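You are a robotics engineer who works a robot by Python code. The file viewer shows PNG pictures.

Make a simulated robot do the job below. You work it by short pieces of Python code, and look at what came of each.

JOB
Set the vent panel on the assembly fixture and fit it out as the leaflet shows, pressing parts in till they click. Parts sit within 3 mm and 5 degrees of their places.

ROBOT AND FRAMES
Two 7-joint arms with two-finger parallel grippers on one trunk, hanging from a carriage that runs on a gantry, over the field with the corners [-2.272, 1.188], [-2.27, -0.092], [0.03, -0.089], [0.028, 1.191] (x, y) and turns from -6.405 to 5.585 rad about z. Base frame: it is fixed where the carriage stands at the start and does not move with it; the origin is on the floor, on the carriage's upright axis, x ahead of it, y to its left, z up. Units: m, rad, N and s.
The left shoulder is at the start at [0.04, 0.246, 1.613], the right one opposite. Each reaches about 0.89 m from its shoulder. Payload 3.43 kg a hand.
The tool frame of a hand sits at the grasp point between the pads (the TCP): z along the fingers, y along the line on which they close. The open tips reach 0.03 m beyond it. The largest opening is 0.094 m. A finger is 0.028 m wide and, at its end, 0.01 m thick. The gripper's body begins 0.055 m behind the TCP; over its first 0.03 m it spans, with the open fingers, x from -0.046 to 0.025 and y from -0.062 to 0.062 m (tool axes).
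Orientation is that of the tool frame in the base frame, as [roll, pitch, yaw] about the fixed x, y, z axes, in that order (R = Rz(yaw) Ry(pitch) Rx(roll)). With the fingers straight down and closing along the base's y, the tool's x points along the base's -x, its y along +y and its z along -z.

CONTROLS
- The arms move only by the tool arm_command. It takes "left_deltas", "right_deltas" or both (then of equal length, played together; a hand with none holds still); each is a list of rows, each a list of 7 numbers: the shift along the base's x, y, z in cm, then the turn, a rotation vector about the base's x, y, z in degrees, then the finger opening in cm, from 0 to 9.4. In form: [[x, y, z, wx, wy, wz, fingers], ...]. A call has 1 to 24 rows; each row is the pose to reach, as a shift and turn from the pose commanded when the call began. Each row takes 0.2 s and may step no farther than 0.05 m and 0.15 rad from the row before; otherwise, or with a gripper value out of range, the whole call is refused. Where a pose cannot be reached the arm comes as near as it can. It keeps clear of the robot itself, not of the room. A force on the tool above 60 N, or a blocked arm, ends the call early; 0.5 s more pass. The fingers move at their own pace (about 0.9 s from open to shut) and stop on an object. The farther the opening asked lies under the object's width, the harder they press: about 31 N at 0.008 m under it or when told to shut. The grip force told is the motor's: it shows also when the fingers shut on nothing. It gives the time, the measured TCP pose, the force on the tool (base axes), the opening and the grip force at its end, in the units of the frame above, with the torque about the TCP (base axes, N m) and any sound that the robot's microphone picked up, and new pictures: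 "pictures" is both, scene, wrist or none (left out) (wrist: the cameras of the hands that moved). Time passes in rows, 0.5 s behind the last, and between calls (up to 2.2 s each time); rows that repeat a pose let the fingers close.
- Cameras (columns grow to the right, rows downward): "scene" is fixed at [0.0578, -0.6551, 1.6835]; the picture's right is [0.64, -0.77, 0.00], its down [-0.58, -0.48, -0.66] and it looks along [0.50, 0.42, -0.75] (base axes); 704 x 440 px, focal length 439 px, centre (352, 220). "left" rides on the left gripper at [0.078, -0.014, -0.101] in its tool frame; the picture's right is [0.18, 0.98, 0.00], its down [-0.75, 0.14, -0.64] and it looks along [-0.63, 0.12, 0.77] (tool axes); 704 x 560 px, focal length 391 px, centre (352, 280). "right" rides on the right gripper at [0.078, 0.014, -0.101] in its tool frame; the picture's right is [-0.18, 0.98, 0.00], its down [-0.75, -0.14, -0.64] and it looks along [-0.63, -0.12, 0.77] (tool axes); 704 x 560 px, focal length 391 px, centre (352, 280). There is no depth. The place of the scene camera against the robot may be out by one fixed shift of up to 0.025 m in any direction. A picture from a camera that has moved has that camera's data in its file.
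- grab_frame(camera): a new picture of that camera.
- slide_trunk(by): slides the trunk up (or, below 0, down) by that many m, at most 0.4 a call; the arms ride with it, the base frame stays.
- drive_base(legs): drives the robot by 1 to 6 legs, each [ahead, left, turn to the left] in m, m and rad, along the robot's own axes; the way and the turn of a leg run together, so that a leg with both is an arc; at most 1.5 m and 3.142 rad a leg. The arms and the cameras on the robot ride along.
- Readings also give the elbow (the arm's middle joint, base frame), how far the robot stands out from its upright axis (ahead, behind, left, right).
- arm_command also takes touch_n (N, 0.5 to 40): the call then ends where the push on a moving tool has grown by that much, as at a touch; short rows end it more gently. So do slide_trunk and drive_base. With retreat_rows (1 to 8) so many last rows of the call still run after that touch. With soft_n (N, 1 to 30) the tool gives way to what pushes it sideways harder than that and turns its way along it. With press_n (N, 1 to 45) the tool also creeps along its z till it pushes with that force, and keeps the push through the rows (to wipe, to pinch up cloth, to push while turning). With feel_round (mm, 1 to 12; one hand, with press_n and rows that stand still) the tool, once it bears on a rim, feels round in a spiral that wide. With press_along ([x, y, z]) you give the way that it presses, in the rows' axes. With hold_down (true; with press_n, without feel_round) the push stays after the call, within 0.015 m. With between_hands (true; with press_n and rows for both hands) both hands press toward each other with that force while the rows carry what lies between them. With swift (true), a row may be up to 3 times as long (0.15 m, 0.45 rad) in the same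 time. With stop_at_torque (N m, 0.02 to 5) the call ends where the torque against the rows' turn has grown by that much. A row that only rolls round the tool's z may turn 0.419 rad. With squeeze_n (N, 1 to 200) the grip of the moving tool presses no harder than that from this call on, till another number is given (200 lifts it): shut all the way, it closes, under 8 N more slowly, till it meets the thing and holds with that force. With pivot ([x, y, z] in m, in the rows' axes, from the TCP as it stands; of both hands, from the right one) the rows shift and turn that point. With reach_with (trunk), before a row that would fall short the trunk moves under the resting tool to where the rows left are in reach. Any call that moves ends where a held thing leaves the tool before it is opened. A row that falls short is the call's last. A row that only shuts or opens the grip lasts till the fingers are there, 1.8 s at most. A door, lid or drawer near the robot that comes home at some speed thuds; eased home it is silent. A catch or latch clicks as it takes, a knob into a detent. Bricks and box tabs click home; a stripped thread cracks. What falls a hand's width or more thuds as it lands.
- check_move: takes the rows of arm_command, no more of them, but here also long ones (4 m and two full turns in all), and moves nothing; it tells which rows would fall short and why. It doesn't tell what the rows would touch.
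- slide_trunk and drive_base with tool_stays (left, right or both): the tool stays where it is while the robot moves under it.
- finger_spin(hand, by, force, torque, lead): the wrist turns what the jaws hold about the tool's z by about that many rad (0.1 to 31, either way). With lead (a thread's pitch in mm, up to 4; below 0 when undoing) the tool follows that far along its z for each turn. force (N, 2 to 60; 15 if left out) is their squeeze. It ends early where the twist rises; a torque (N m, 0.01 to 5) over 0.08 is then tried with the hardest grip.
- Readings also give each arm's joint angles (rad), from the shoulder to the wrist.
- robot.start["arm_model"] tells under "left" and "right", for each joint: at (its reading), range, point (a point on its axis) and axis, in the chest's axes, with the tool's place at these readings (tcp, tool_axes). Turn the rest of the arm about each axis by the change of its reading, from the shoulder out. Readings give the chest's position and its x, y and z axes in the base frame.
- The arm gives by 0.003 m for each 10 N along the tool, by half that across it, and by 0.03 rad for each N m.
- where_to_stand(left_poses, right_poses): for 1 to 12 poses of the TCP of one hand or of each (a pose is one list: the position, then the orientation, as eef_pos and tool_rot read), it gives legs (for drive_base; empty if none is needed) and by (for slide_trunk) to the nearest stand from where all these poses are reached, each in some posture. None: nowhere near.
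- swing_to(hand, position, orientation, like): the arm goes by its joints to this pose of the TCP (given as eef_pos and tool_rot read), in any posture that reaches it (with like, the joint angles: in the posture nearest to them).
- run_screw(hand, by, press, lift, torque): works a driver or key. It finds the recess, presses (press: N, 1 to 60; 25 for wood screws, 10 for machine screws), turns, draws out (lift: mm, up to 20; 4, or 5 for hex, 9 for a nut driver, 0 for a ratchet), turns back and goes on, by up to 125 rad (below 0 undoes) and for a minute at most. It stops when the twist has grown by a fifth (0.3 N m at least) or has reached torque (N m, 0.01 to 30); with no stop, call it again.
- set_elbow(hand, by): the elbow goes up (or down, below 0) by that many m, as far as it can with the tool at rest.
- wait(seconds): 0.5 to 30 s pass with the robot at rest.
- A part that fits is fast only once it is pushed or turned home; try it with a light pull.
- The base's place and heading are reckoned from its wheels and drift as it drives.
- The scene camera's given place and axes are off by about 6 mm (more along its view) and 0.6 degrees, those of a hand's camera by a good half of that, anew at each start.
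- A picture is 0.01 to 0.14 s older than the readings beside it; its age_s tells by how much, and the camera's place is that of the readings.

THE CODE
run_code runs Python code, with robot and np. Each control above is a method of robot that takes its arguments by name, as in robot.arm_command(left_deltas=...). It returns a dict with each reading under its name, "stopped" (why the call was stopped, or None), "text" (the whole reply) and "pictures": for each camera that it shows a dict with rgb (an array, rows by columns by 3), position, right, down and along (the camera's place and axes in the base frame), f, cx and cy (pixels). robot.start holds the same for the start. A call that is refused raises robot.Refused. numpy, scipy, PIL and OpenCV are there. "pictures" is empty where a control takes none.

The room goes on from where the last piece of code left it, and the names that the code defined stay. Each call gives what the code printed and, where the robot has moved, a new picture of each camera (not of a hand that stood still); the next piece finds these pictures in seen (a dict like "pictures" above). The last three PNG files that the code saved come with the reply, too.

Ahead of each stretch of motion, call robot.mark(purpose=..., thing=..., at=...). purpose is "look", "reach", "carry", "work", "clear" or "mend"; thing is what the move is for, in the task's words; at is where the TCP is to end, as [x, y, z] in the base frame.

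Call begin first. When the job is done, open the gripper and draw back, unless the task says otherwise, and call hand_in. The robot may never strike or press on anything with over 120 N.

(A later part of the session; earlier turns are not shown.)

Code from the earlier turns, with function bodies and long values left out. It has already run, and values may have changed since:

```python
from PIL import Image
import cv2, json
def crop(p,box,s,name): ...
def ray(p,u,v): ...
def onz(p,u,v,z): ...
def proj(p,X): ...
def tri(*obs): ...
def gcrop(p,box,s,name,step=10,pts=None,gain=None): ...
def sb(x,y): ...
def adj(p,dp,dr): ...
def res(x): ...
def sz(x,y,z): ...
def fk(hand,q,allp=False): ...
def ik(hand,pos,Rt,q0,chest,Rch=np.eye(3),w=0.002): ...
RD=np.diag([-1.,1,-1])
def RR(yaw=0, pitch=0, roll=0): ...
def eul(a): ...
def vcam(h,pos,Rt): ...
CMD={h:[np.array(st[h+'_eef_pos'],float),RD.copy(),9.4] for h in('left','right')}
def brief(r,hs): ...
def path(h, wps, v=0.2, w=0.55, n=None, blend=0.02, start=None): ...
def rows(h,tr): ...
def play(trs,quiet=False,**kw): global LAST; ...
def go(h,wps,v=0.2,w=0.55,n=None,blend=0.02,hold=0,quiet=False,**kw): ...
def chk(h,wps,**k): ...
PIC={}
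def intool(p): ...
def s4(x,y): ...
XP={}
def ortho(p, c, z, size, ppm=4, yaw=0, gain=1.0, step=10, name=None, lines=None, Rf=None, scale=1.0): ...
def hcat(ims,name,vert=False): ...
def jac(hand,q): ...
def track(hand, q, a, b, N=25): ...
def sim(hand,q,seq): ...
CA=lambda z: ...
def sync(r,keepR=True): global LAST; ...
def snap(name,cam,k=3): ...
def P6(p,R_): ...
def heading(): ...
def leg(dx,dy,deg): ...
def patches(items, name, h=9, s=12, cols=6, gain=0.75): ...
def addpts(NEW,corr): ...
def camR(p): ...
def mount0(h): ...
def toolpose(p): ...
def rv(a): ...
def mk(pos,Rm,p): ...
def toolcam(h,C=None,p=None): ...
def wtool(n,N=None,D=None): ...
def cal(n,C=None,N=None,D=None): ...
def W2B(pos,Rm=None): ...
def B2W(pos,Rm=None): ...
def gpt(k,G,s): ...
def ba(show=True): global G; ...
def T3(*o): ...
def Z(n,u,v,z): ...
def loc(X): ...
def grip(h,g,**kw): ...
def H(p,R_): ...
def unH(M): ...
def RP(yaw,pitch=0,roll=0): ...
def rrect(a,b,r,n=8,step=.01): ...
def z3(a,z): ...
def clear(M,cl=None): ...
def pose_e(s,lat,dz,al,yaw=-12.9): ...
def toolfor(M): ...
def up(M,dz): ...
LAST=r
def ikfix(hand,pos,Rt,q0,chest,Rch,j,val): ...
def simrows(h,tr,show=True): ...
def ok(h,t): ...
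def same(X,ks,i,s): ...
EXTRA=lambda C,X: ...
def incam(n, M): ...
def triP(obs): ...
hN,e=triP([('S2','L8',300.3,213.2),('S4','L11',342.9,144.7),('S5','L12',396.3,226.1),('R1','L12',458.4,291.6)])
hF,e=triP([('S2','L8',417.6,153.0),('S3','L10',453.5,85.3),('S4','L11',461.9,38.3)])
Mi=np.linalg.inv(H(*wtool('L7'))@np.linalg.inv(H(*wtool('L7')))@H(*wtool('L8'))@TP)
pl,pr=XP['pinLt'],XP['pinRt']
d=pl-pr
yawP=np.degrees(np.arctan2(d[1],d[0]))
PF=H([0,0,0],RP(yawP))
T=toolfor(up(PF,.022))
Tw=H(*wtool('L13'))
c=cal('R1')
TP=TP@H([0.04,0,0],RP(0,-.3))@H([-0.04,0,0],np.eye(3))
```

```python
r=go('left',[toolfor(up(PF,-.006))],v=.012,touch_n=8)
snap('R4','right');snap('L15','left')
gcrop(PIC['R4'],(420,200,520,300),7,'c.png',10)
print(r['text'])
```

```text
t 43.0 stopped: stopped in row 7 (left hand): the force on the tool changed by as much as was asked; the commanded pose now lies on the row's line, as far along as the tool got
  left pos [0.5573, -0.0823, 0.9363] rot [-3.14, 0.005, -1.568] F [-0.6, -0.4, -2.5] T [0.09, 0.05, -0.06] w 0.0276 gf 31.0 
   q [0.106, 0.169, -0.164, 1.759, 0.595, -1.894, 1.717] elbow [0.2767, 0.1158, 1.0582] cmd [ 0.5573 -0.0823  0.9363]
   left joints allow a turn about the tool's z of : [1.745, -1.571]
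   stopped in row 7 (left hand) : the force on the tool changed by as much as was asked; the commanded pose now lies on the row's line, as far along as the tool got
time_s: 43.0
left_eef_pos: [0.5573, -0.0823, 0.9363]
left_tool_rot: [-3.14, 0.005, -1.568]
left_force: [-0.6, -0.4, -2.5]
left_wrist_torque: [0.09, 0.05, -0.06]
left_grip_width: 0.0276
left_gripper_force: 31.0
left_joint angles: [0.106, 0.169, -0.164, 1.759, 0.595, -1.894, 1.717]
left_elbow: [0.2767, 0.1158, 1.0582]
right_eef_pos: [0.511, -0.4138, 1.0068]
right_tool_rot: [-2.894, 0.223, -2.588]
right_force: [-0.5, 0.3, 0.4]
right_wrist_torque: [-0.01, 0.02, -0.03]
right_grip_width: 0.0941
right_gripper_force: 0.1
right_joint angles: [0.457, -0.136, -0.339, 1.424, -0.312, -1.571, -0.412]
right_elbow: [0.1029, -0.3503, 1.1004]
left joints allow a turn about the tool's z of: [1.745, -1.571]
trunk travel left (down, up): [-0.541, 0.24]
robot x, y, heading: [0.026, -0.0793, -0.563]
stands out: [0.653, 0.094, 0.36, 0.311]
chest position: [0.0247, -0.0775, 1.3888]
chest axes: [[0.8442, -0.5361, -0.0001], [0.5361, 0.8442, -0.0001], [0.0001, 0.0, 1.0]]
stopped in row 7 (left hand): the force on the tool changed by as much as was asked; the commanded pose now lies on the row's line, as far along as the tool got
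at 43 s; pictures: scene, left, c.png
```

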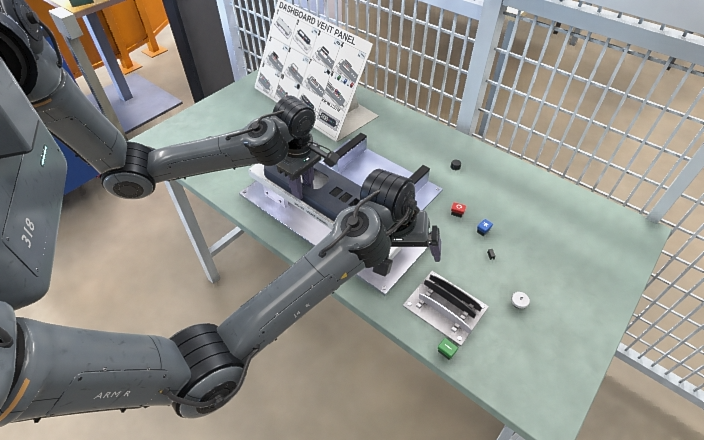

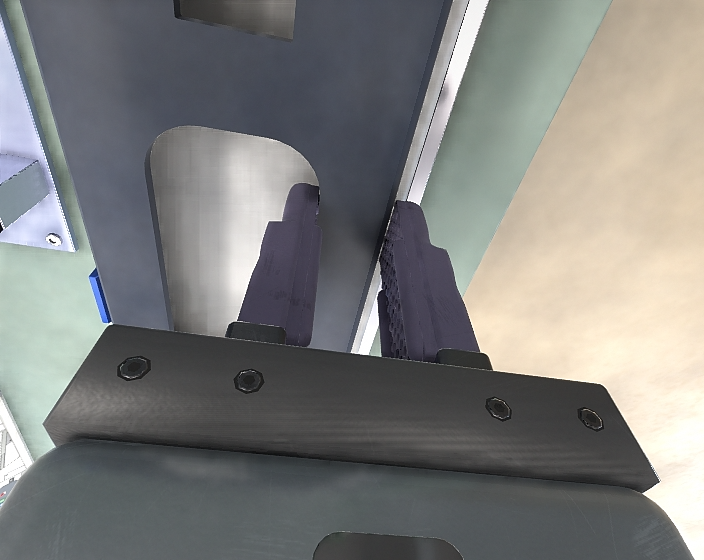

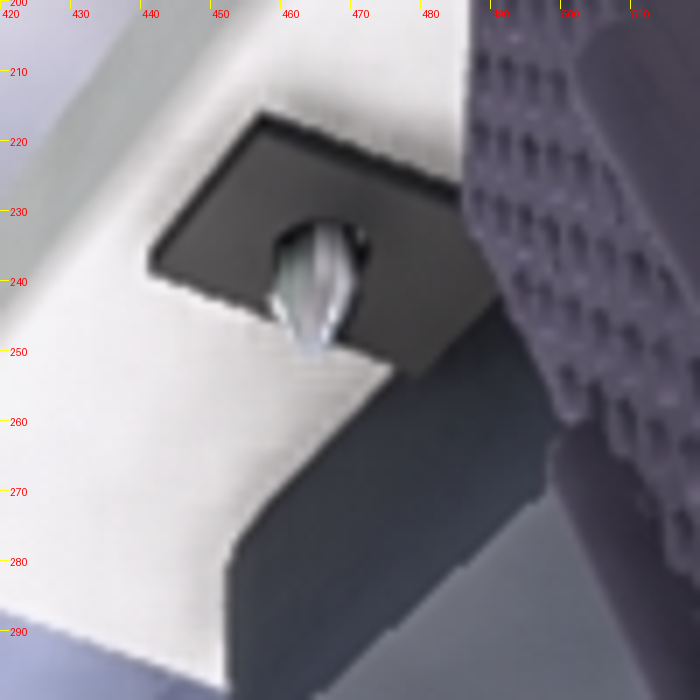

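```python
def press(h,n,k=3,**kw):
    return play({h:[tuple(CMD[h])]*k},press_n=n,**kw)
robot.mark(purpose='work',thing='vent panel',at=toolfor(PF)[0].tolist())
r=press('left',18,4)
snap('R5','right');snap('L16','left')
gcrop(PIC['R5'],(420,200,520,300),7,'c.png',10)
```

```text
t 44.0 stopped: None
  left pos [0.5578, -0.0823, 0.936] rot [3.133, 0.004, -1.569] F [-4.8, 0.8, 15.5] T [-0.24, 0.51, -0.19] w 0.0276 gf 31.0 
   q [0.112, 0.164, -0.157, 1.752, 0.595, -1.901, 1.709] elbow [0.2768, 0.1125, 1.0583] cmd [ 0.5578 -0.0823  0.936 ]
   left_mean force : [-4.82, 0.49, 14.09]
   right_mean force : [-0.29, 0.15, 0.05]
   left joints allow a turn about the tool's z of : [1.745, -1.571]
at 44 s; pictures: scene, c.png
```

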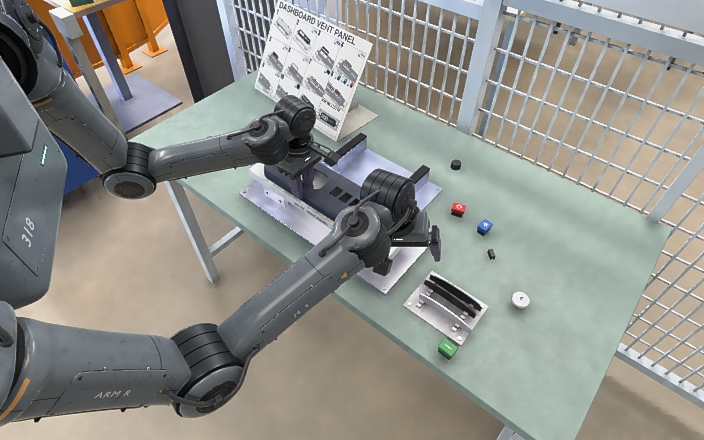

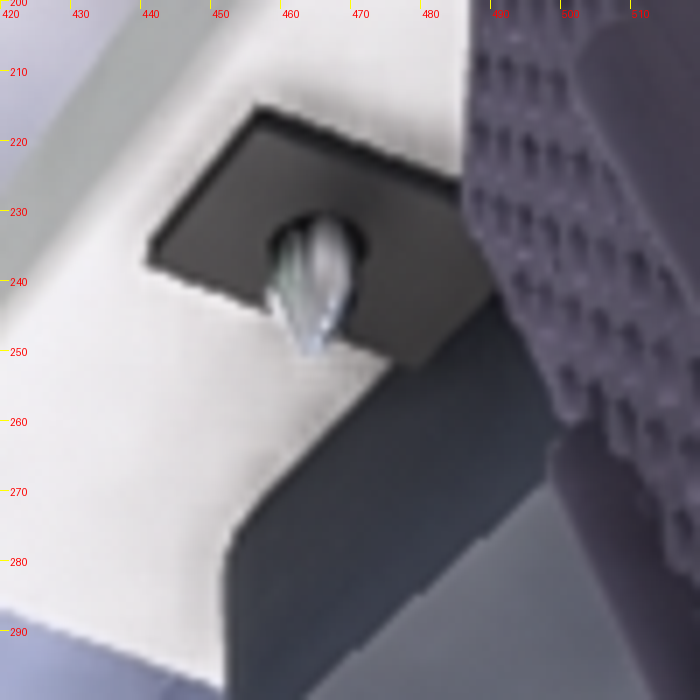

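```python
robot.mark(purpose='clear',thing='vent panel',at=[.558,-.082,.996])
grip('left',4.6)
sync(robot.slide_trunk(by=0.06),False)
snap('L17','left');snap('R6','right')
PF[2,3]=.893
hcat([ortho(incam(n,PF),(.1,0),.024,(280,160),4,0,.6,10) for n in('L17','L16')],'a.png')
```

```text
t 45.3 stopped: None
  left pos [0.5577, -0.0823, 0.9362] rot [3.129, 0.003, -1.567] F [0.0, 0.2, -0.9] T [-0.01, 0.01, 0.0] w 0.0465 gf 0.0 
   q [0.112, 0.164, -0.155, 1.751, 0.595, -1.904, 1.709] elbow [0.2782, 0.1141, 1.0588] cmd [ 0.5578 -0.0823  0.936 ]
   left_mean force : [-0.03, 0.02, -0.48]
   right_mean force : [-0.01, -0.1, -0.19]
   left joints allow a turn about the tool's z of : [1.745, -1.571]
t 46.6 stopped: None
  left pos [0.5563, -0.0828, 0.9957] rot [3.129, 0.003, -1.567] F [-0.4, -0.1, -0.8] T [0.0, -0.03, 0.01] w 0.0465 gf 0.0 
   q [0.112, 0.164, -0.157, 1.751, 0.592, -1.902, 1.71] elbow [0.2755, 0.1161, 1.1179] cmd [ 0.5563 -0.0828  0.9957]
  right pos [0.5111, -0.4143, 1.0656] rot [-2.896, 0.223, -2.588] F [0.2, 0.8, -0.3] T [0.03, 0.02, -0.02] w 0.0941 gf 0.0 
   q [0.457, -0.136, -0.34, 1.424, -0.318, -1.569, -0.407] elbow [0.1047, -0.3516, 1.1622] cmd [ 0.5111 -0.4143  1.0656]
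chest [0.0261, -0.0773, 1.4474] [0.0259, -0.0793, -0.563]
at 47 s; pictures: scene, right, left, a.png
```

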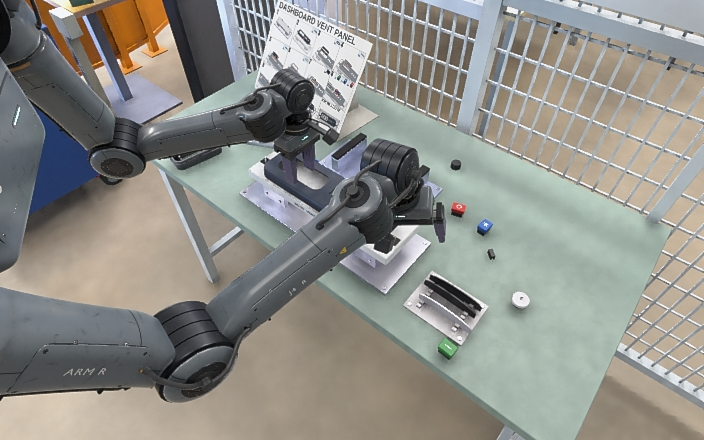

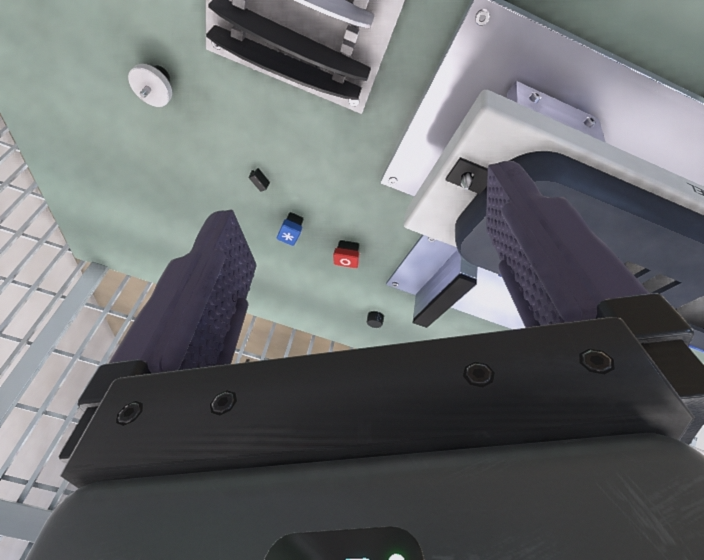

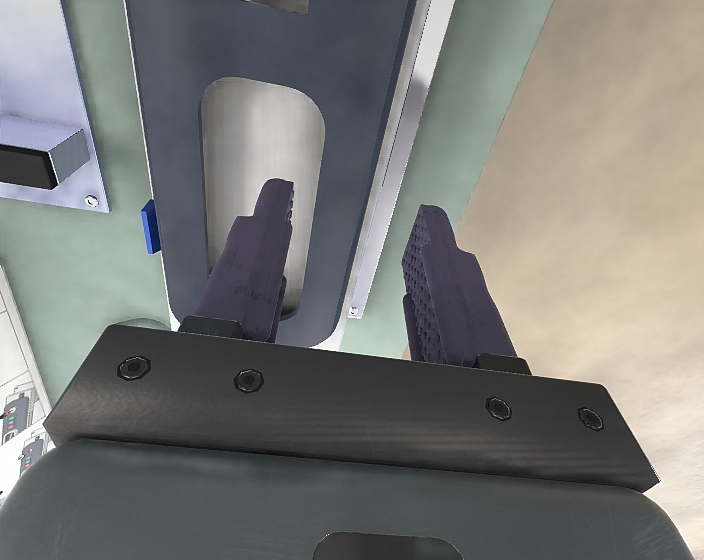

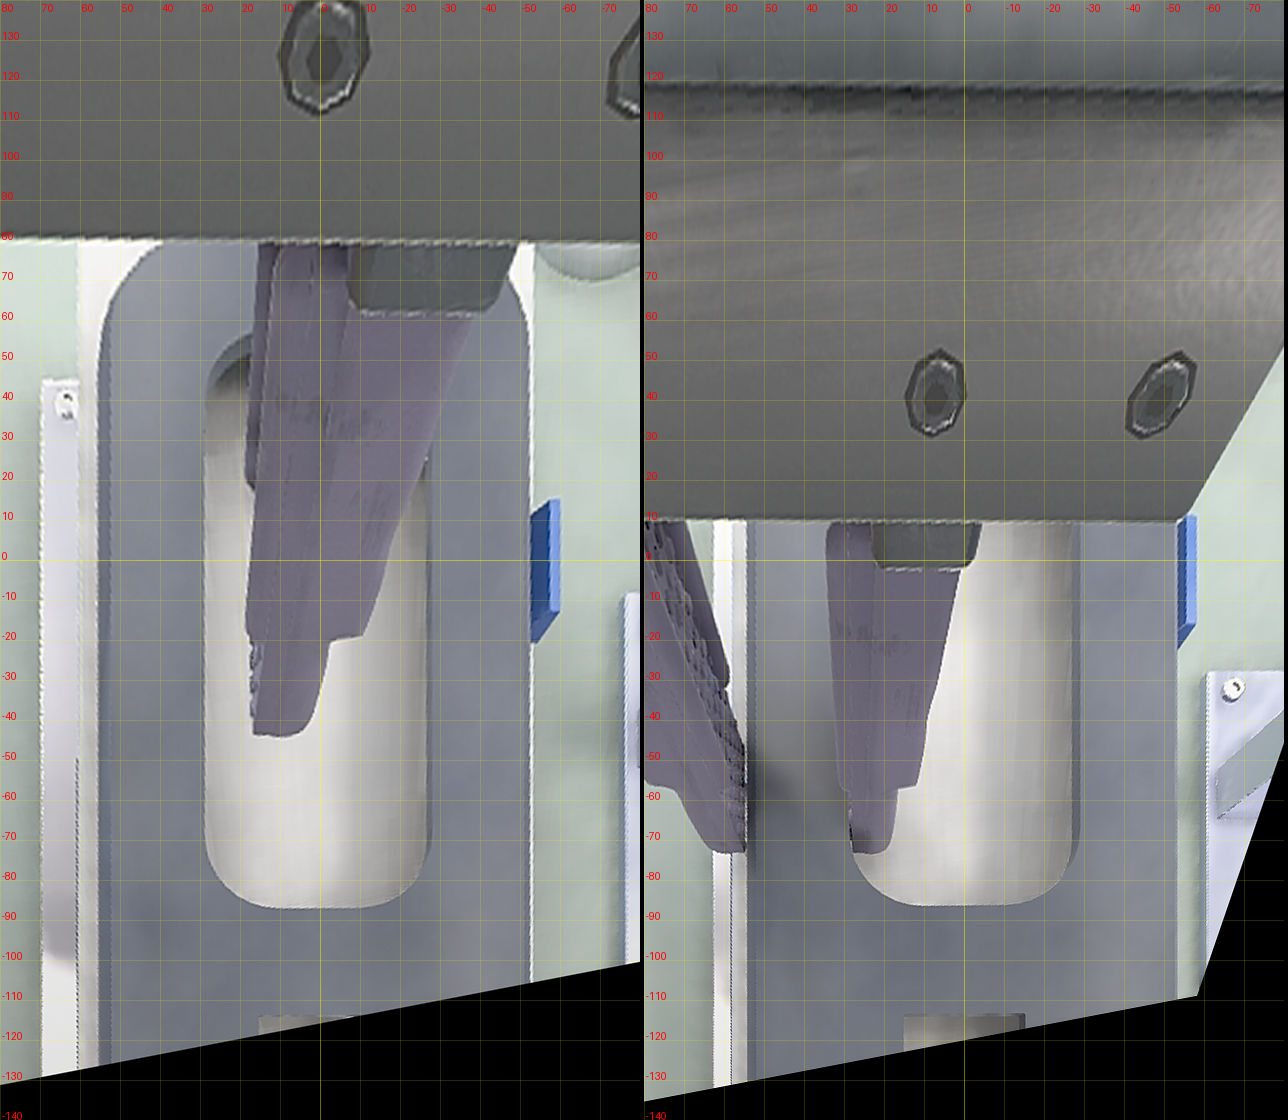

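```python
hcat([ortho(n,(.533,.333),.835,(180,110),5,-10.5,.6,10) for n in('L0','S2')],'a.png')
gcrop(PIC['S2'],(160,125,300,180),9,'b.png',10,gain=.7)
```

```text
at 47 s; pictures: a.png, b.png
```

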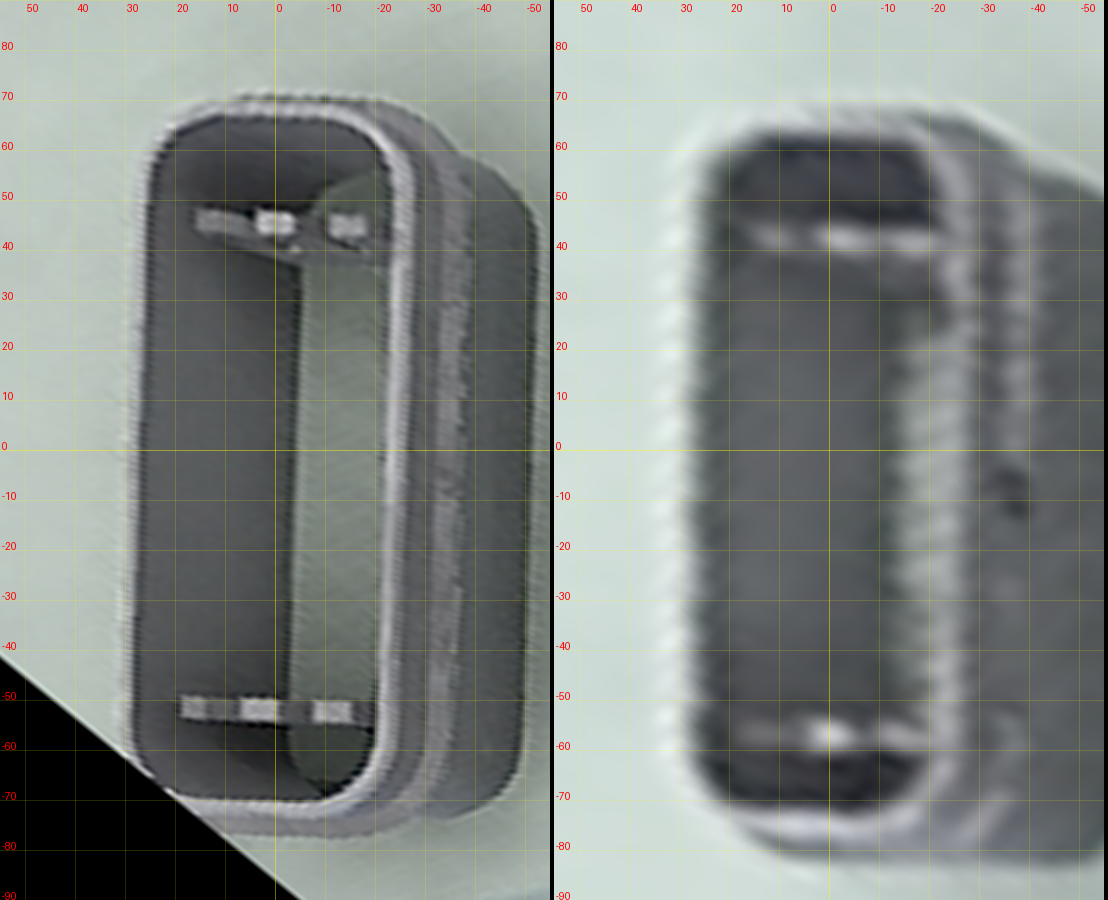

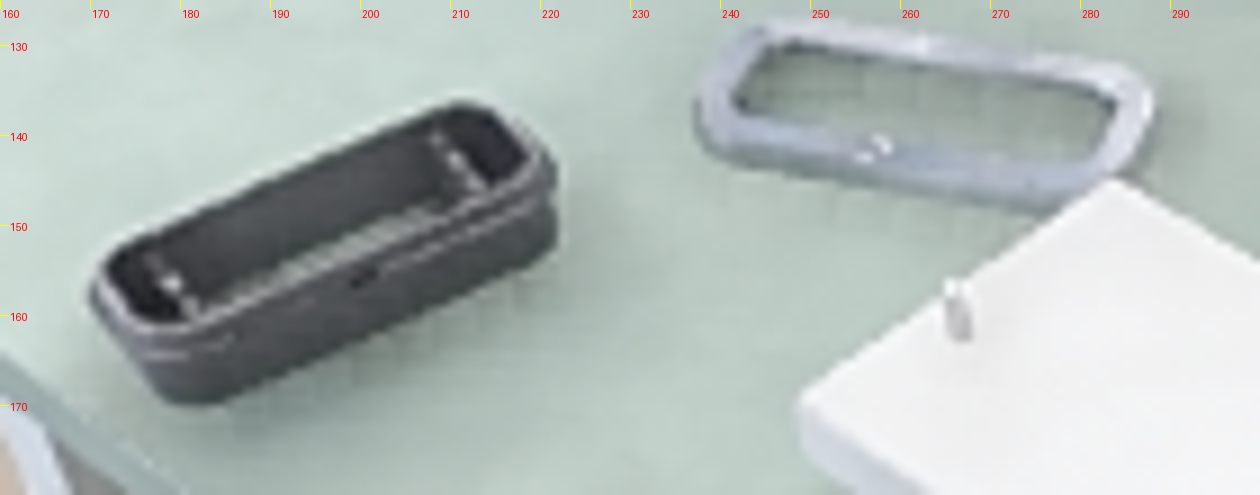

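```python
robot.mark(purpose='reach',thing='vent housing',at=[.534,.338,.855])
A1=([.548,.265,.965],RR(150),7.6);A2=([.535,.338,.895],RR(168),7.6)
if ok('left',path('left',[([.553,.10,.992],RR(121),6.4),A1,A2,([.535,.338,.855],)])):
    go('left',[([.553,.10,.992],RR(121),6.4),A1]);snap('L18','left')
    go('left',[A2],v=.15);snap('L19','left');snap('S7','scene')
    hcat([ortho(n,(.534,.338),.83,(180,90),5,-12,.6,10) for n in('L0','L18','L19')],'a.png')
    Image.fromarray(PIC['L18']['rgb']).save('b.png')
```

```text
t 49.7 stopped: None
  left pos [0.5484, 0.2654, 0.9649] rot [-3.141, 0.004, -0.529] F [-0.1, -0.4, 0.3] T [-0.02, 0.0, 0.0] w 0.0765 gf 0.0 
   q [-0.122, 0.187, 0.646, 1.726, 0.913, -1.848, 1.648] elbow [0.2227, 0.1879, 1.117] cmd [0.548 0.265 0.965]
   left joints allow a turn about the tool's z of : [1.92, -1.571]
t 51.2 stopped: None
  left pos [0.5342, 0.3365, 0.8947] rot [3.141, -0.002, -0.213] F [0.1, 0.7, 0.1] T [-0.01, -0.02, 0.01] w 0.0765 gf 0.1 
   q [0.077, 0.117, 0.997, 1.431, 0.934, -1.569, 1.562] elbow [0.2636, 0.1414, 1.1173] cmd [0.535 0.338 0.895]
   left joints allow a turn about the tool's z of : [6.283, -2.094]
at 51 s; pictures: scene, left, a.png, b.png
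```

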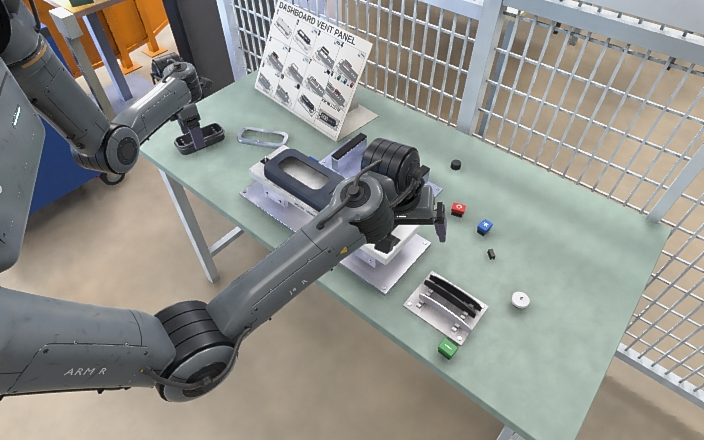

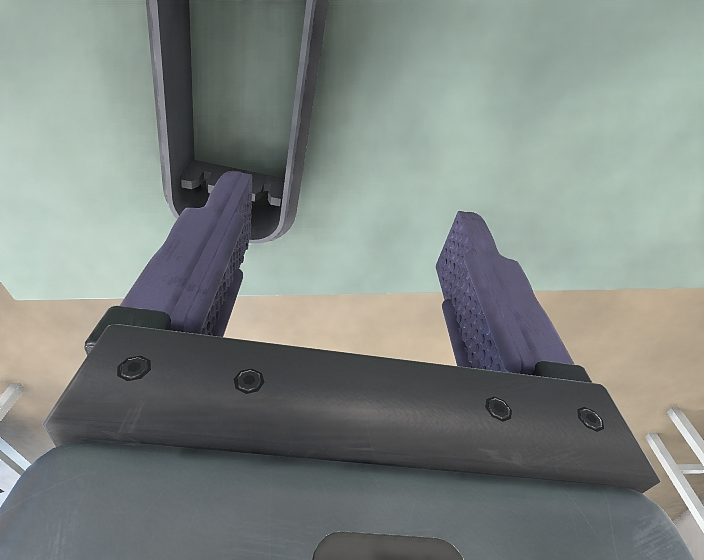

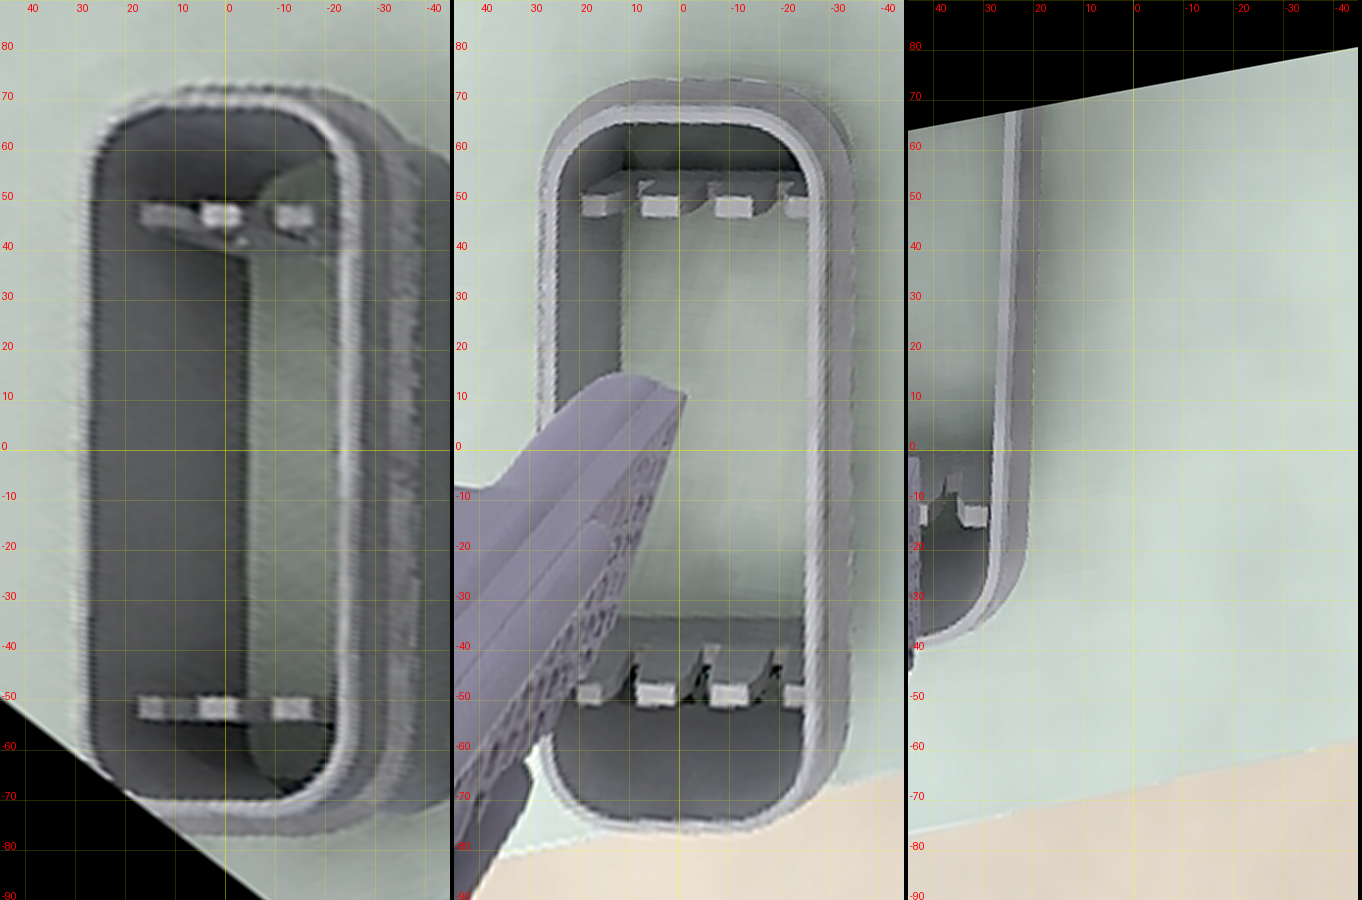

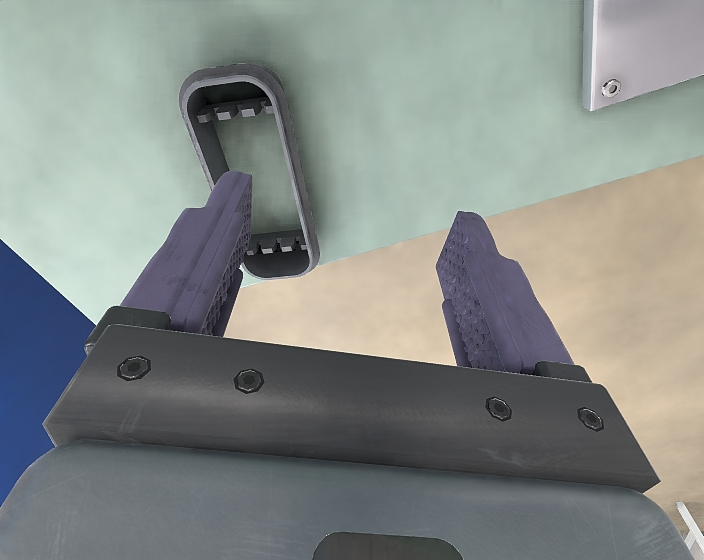

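```python
print(LAST['text'])
snap('L20','left');snap('S8','scene')
print(np.abs(cv2.GaussianBlur(PIC['L20']['rgb'],(0,0),1).astype(float)-cv2.GaussianBlur(PIC['L19']['rgb'],(0,0),1)).max())
hcat([Image.fromarray(PIC[n]['rgb']).crop((150,100,560,380)).resize((1025,700),Image.LANCZOS) for n in('S2','S8')],'a.png',True)
hcat([ortho(n,(.581,.381),.8315,(180,90),5,-14,.6,10) for n in('L19','L20','S8')],'b.png')
```

```text
time_s: 51.2
left_eef_pos: [0.5342, 0.3365, 0.8947]
left_tool_rot: [3.141, -0.002, -0.213]
left_force: [0.1, 0.7, 0.1]
left_wrist_torque: [-0.01, -0.02, 0.01]
left_grip_width: 0.0765
left_gripper_force: 0.1
left_joint angles: [0.077, 0.117, 0.997, 1.431, 0.934, -1.569, 1.562]
left_elbow: [0.2636, 0.1414, 1.1173]
right_eef_pos: [0.5119, -0.4148, 1.0661]
right_tool_rot: [-2.895, 0.225, -2.587]
right_force: [-0.3, 0.4, 0.3]
right_wrist_torque: [-0.02, 0.01, -0.02]
right_grip_width: 0.0941
right_gripper_force: 0.1
right_joint angles: [0.459, -0.136, -0.337, 1.424, -0.318, -1.571, -0.408]
right_elbow: [0.1057, -0.3549, 1.1626]
left joints allow a turn about the tool's z of: [6.283, -2.094]
trunk travel left (down, up): [-0.601, 0.18]
robot x, y, heading: [0.0259, -0.0793, -0.563]
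stands out: [0.654, 0.094, 0.687, 0.311]
chest position: [0.0262, -0.0774, 1.4474]
chest axes: [[0.8442, -0.5361, 0.0], [0.5361, 0.8442, -0.0001], [0.0001, 0.0, 1.0]]
12.0
at 51 s; pictures: a.png, b.png
```

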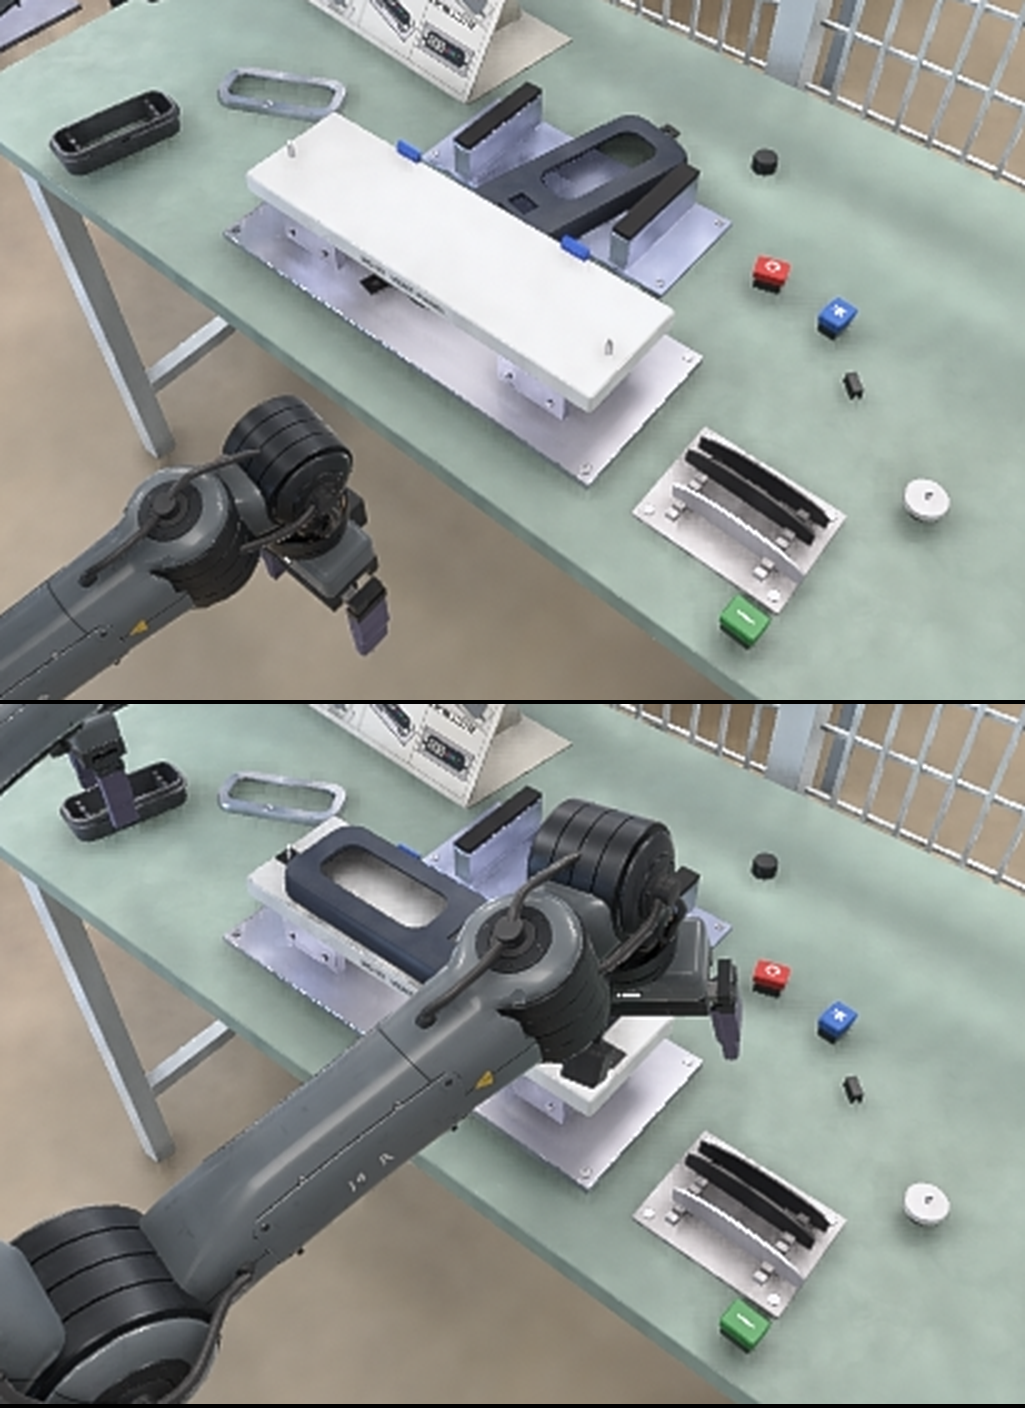

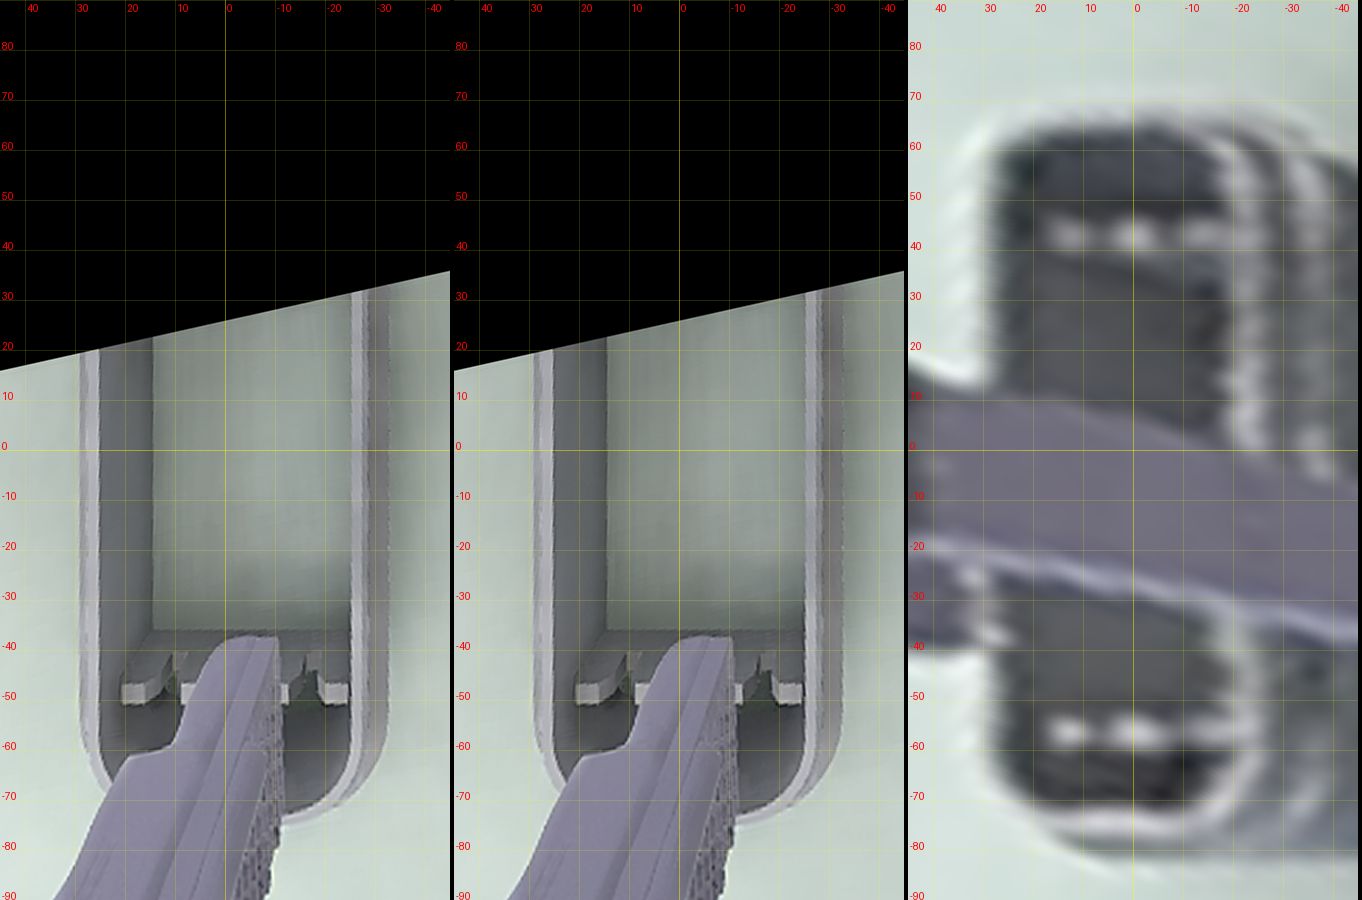

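```python
HW=H([.5776,.3818,.8315],RP(-14))
robot.mark(purpose='reach',thing='vent housing',at=[.578,.382,.855])
go('left',[W2B([.5776,.3818,.878],RR(166))],v=.12);snap('L21','left')
hcat([ortho(incam(n,HW),(0,0),0,(160,90),6,0,.6,10) for n in('L19','L21')],'a.png')
print(np.linalg.inv(HW)@H(*wtool('L21')),[incam(n,HW)['position'] for n in('L19','L21')])
gcrop(PIC['L18'],(170,50,310,150),9,'b.png',10,gain=.55)
```

```text
t 52.5 stopped: None
  left pos [0.5781, 0.3835, 0.8792] rot [-3.139, -0.003, -0.241] F [0.6, 0.0, 0.6] T [0.02, 0.02, 0.0] w 0.0765 gf 0.0 
   q [0.229, 0.257, 1.133, 1.147, 0.792, -1.429, 1.534] elbow [0.3236, 0.1565, 1.138] cmd [0.5769 0.3827 0.878 ]
   left joints allow a turn about the tool's z of : [6.283, -3.142]
[[ 1.      0.0025  0.0026  0.0011]
 [ 0.0025 -1.      0.0026 -0.0001]
 [ 0.0027 -0.0026 -1.      0.0475]
 [ 0.      0.      0.      1.    ]] [array([ 0.0492, -0.0384,  0.1661]), array([0.0803, 0.0145, 0.1505])]
at 52 s; pictures: scene, left, a.png, b.png
```

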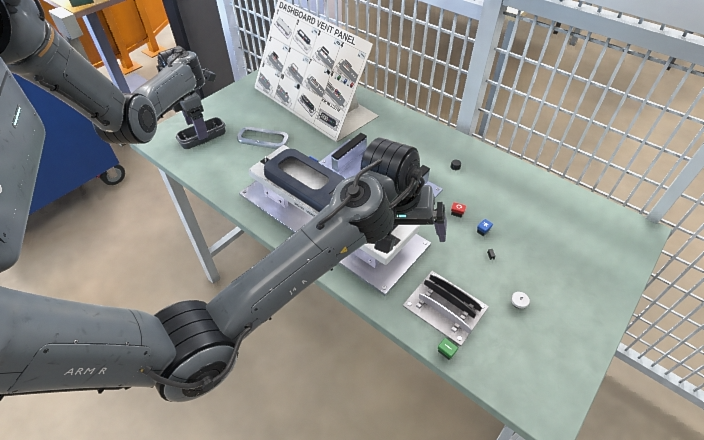

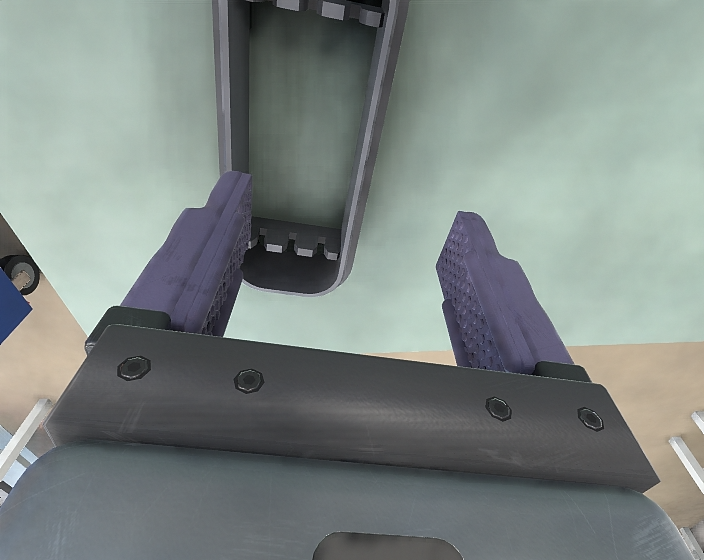

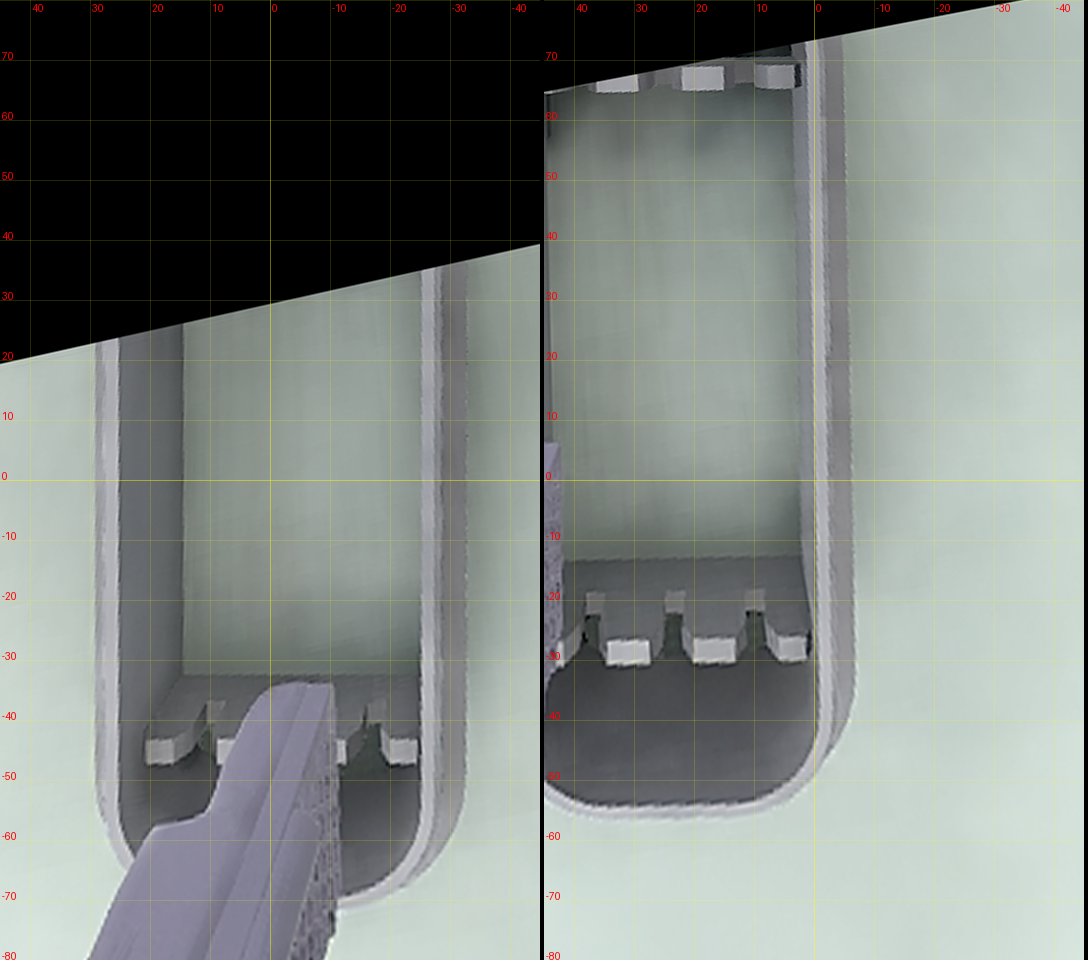

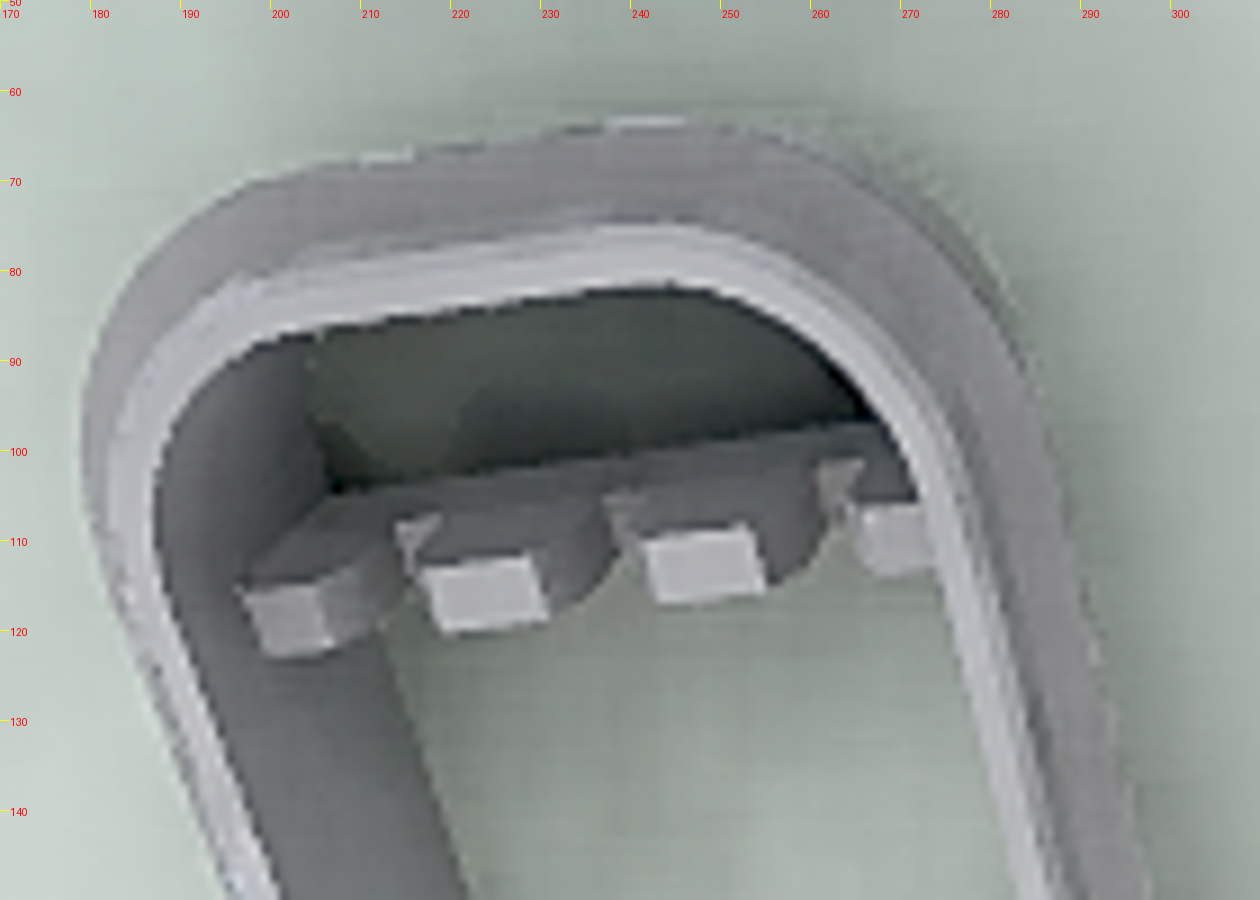

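```python
LAST=robot.wait(seconds=0.5)
snap('L22','left');snap('S9','scene')
print(np.abs(cv2.GaussianBlur(PIC['L22']['rgb'],(0,0),1).astype(float)-cv2.GaussianBlur(PIC['L21']['rgb'],(0,0),1)).max())
HW=HW@H([.015,.0268,0],RP(1.0))
hcat([ortho(incam(n,HW),(0,0),0,(160,76),6,0,.6,10) for n in('L21','L22','S9')],'a.png');print(HW)
```

```text
71.0
[[ 0.9744  0.225   0.      0.5986]
 [-0.225   0.9744  0.      0.4042]
 [ 0.      0.      1.      0.8315]
 [ 0.      0.      0.      1.    ]]
at 53 s; pictures: scene, a.png
```

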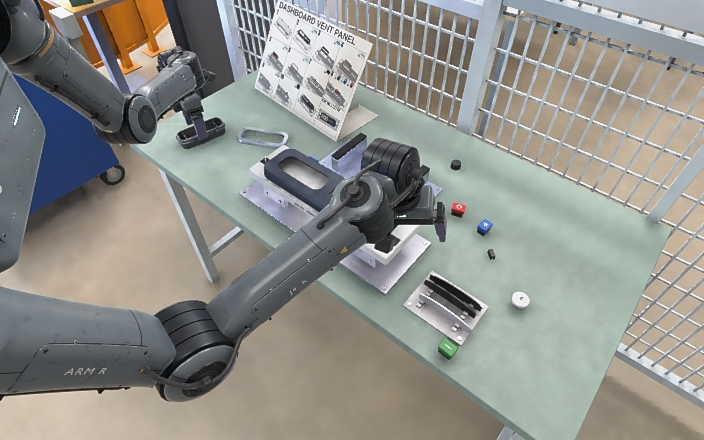

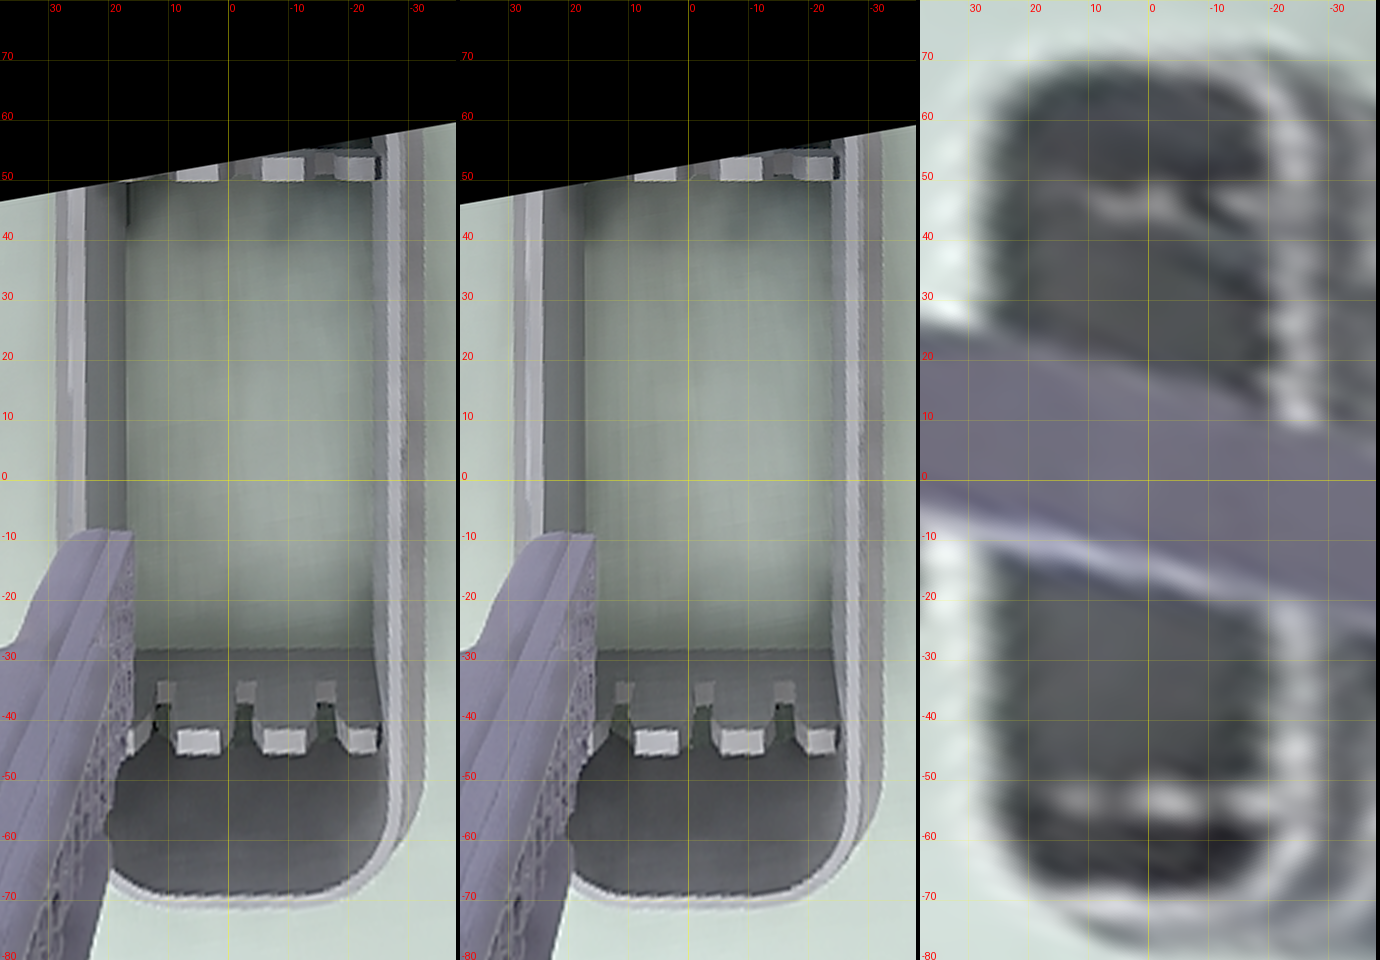

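```python
HW=HW@H([.0012,-.0014,.002],np.eye(3));hp=HW[:3,3]
robot.mark(purpose='reach',thing='vent housing',at=W2B([hp[0],hp[1],.856]).tolist())
off=np.array([-.0008,-.0006,-.0008])
go('left',[W2B(np.r_[hp[:2],.873]+off,RR(167)),W2B(np.r_[hp[:2],.8562]+off,RR(167))+(6.8,)],v=.08,blend=.005);snap('L23','left')
print(np.linalg.inv(HW)@H(*wtool('L23')))
def toolview(n,zt,size,ppm=6,gain=.6,c=(0,0)):  # top view in the hand's frame (x away from camera), plane zt beyond the TCP
    p=PIC[n];tc=toolcam(p['cam'],p=p);return ortho(mk(RD.T@tc['position'],RD.T@np.stack([tc['right'],tc['down'],tc['along']],1),p),c,-zt,size,ppm,0,gain,10)
hcat([ortho(incam(n,HW),(0,0),0,(160,76),6,0,.6,10) for n in('L22','L23')]+[toolview('L23',.0227,(160,76))],'a.png')
```

```text
t 54.5 stopped: None
  left pos [0.5991, 0.4024, 0.8565] rot [-3.141, -0.004, -0.231] F [-0.1, 0.0, 0.2] T [0.0, 0.0, 0.02] w 0.0673 gf 0.0 
   q [0.318, 0.358, 1.22, 0.909, 0.686, -1.288, 1.573] elbow [0.3626, 0.1751, 1.1577] cmd [0.598  0.4028 0.8554]
   left joints allow a turn about the tool's z of : [6.283, -2.793]
[[ 1.     -0.0049  0.0011  0.0005]
 [-0.0049 -1.      0.0008 -0.0019]
 [ 0.0011 -0.0008 -1.      0.0226]
 [ 0.      0.      0.      1.    ]]
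at 55 s; pictures: scene, left, a.png
```

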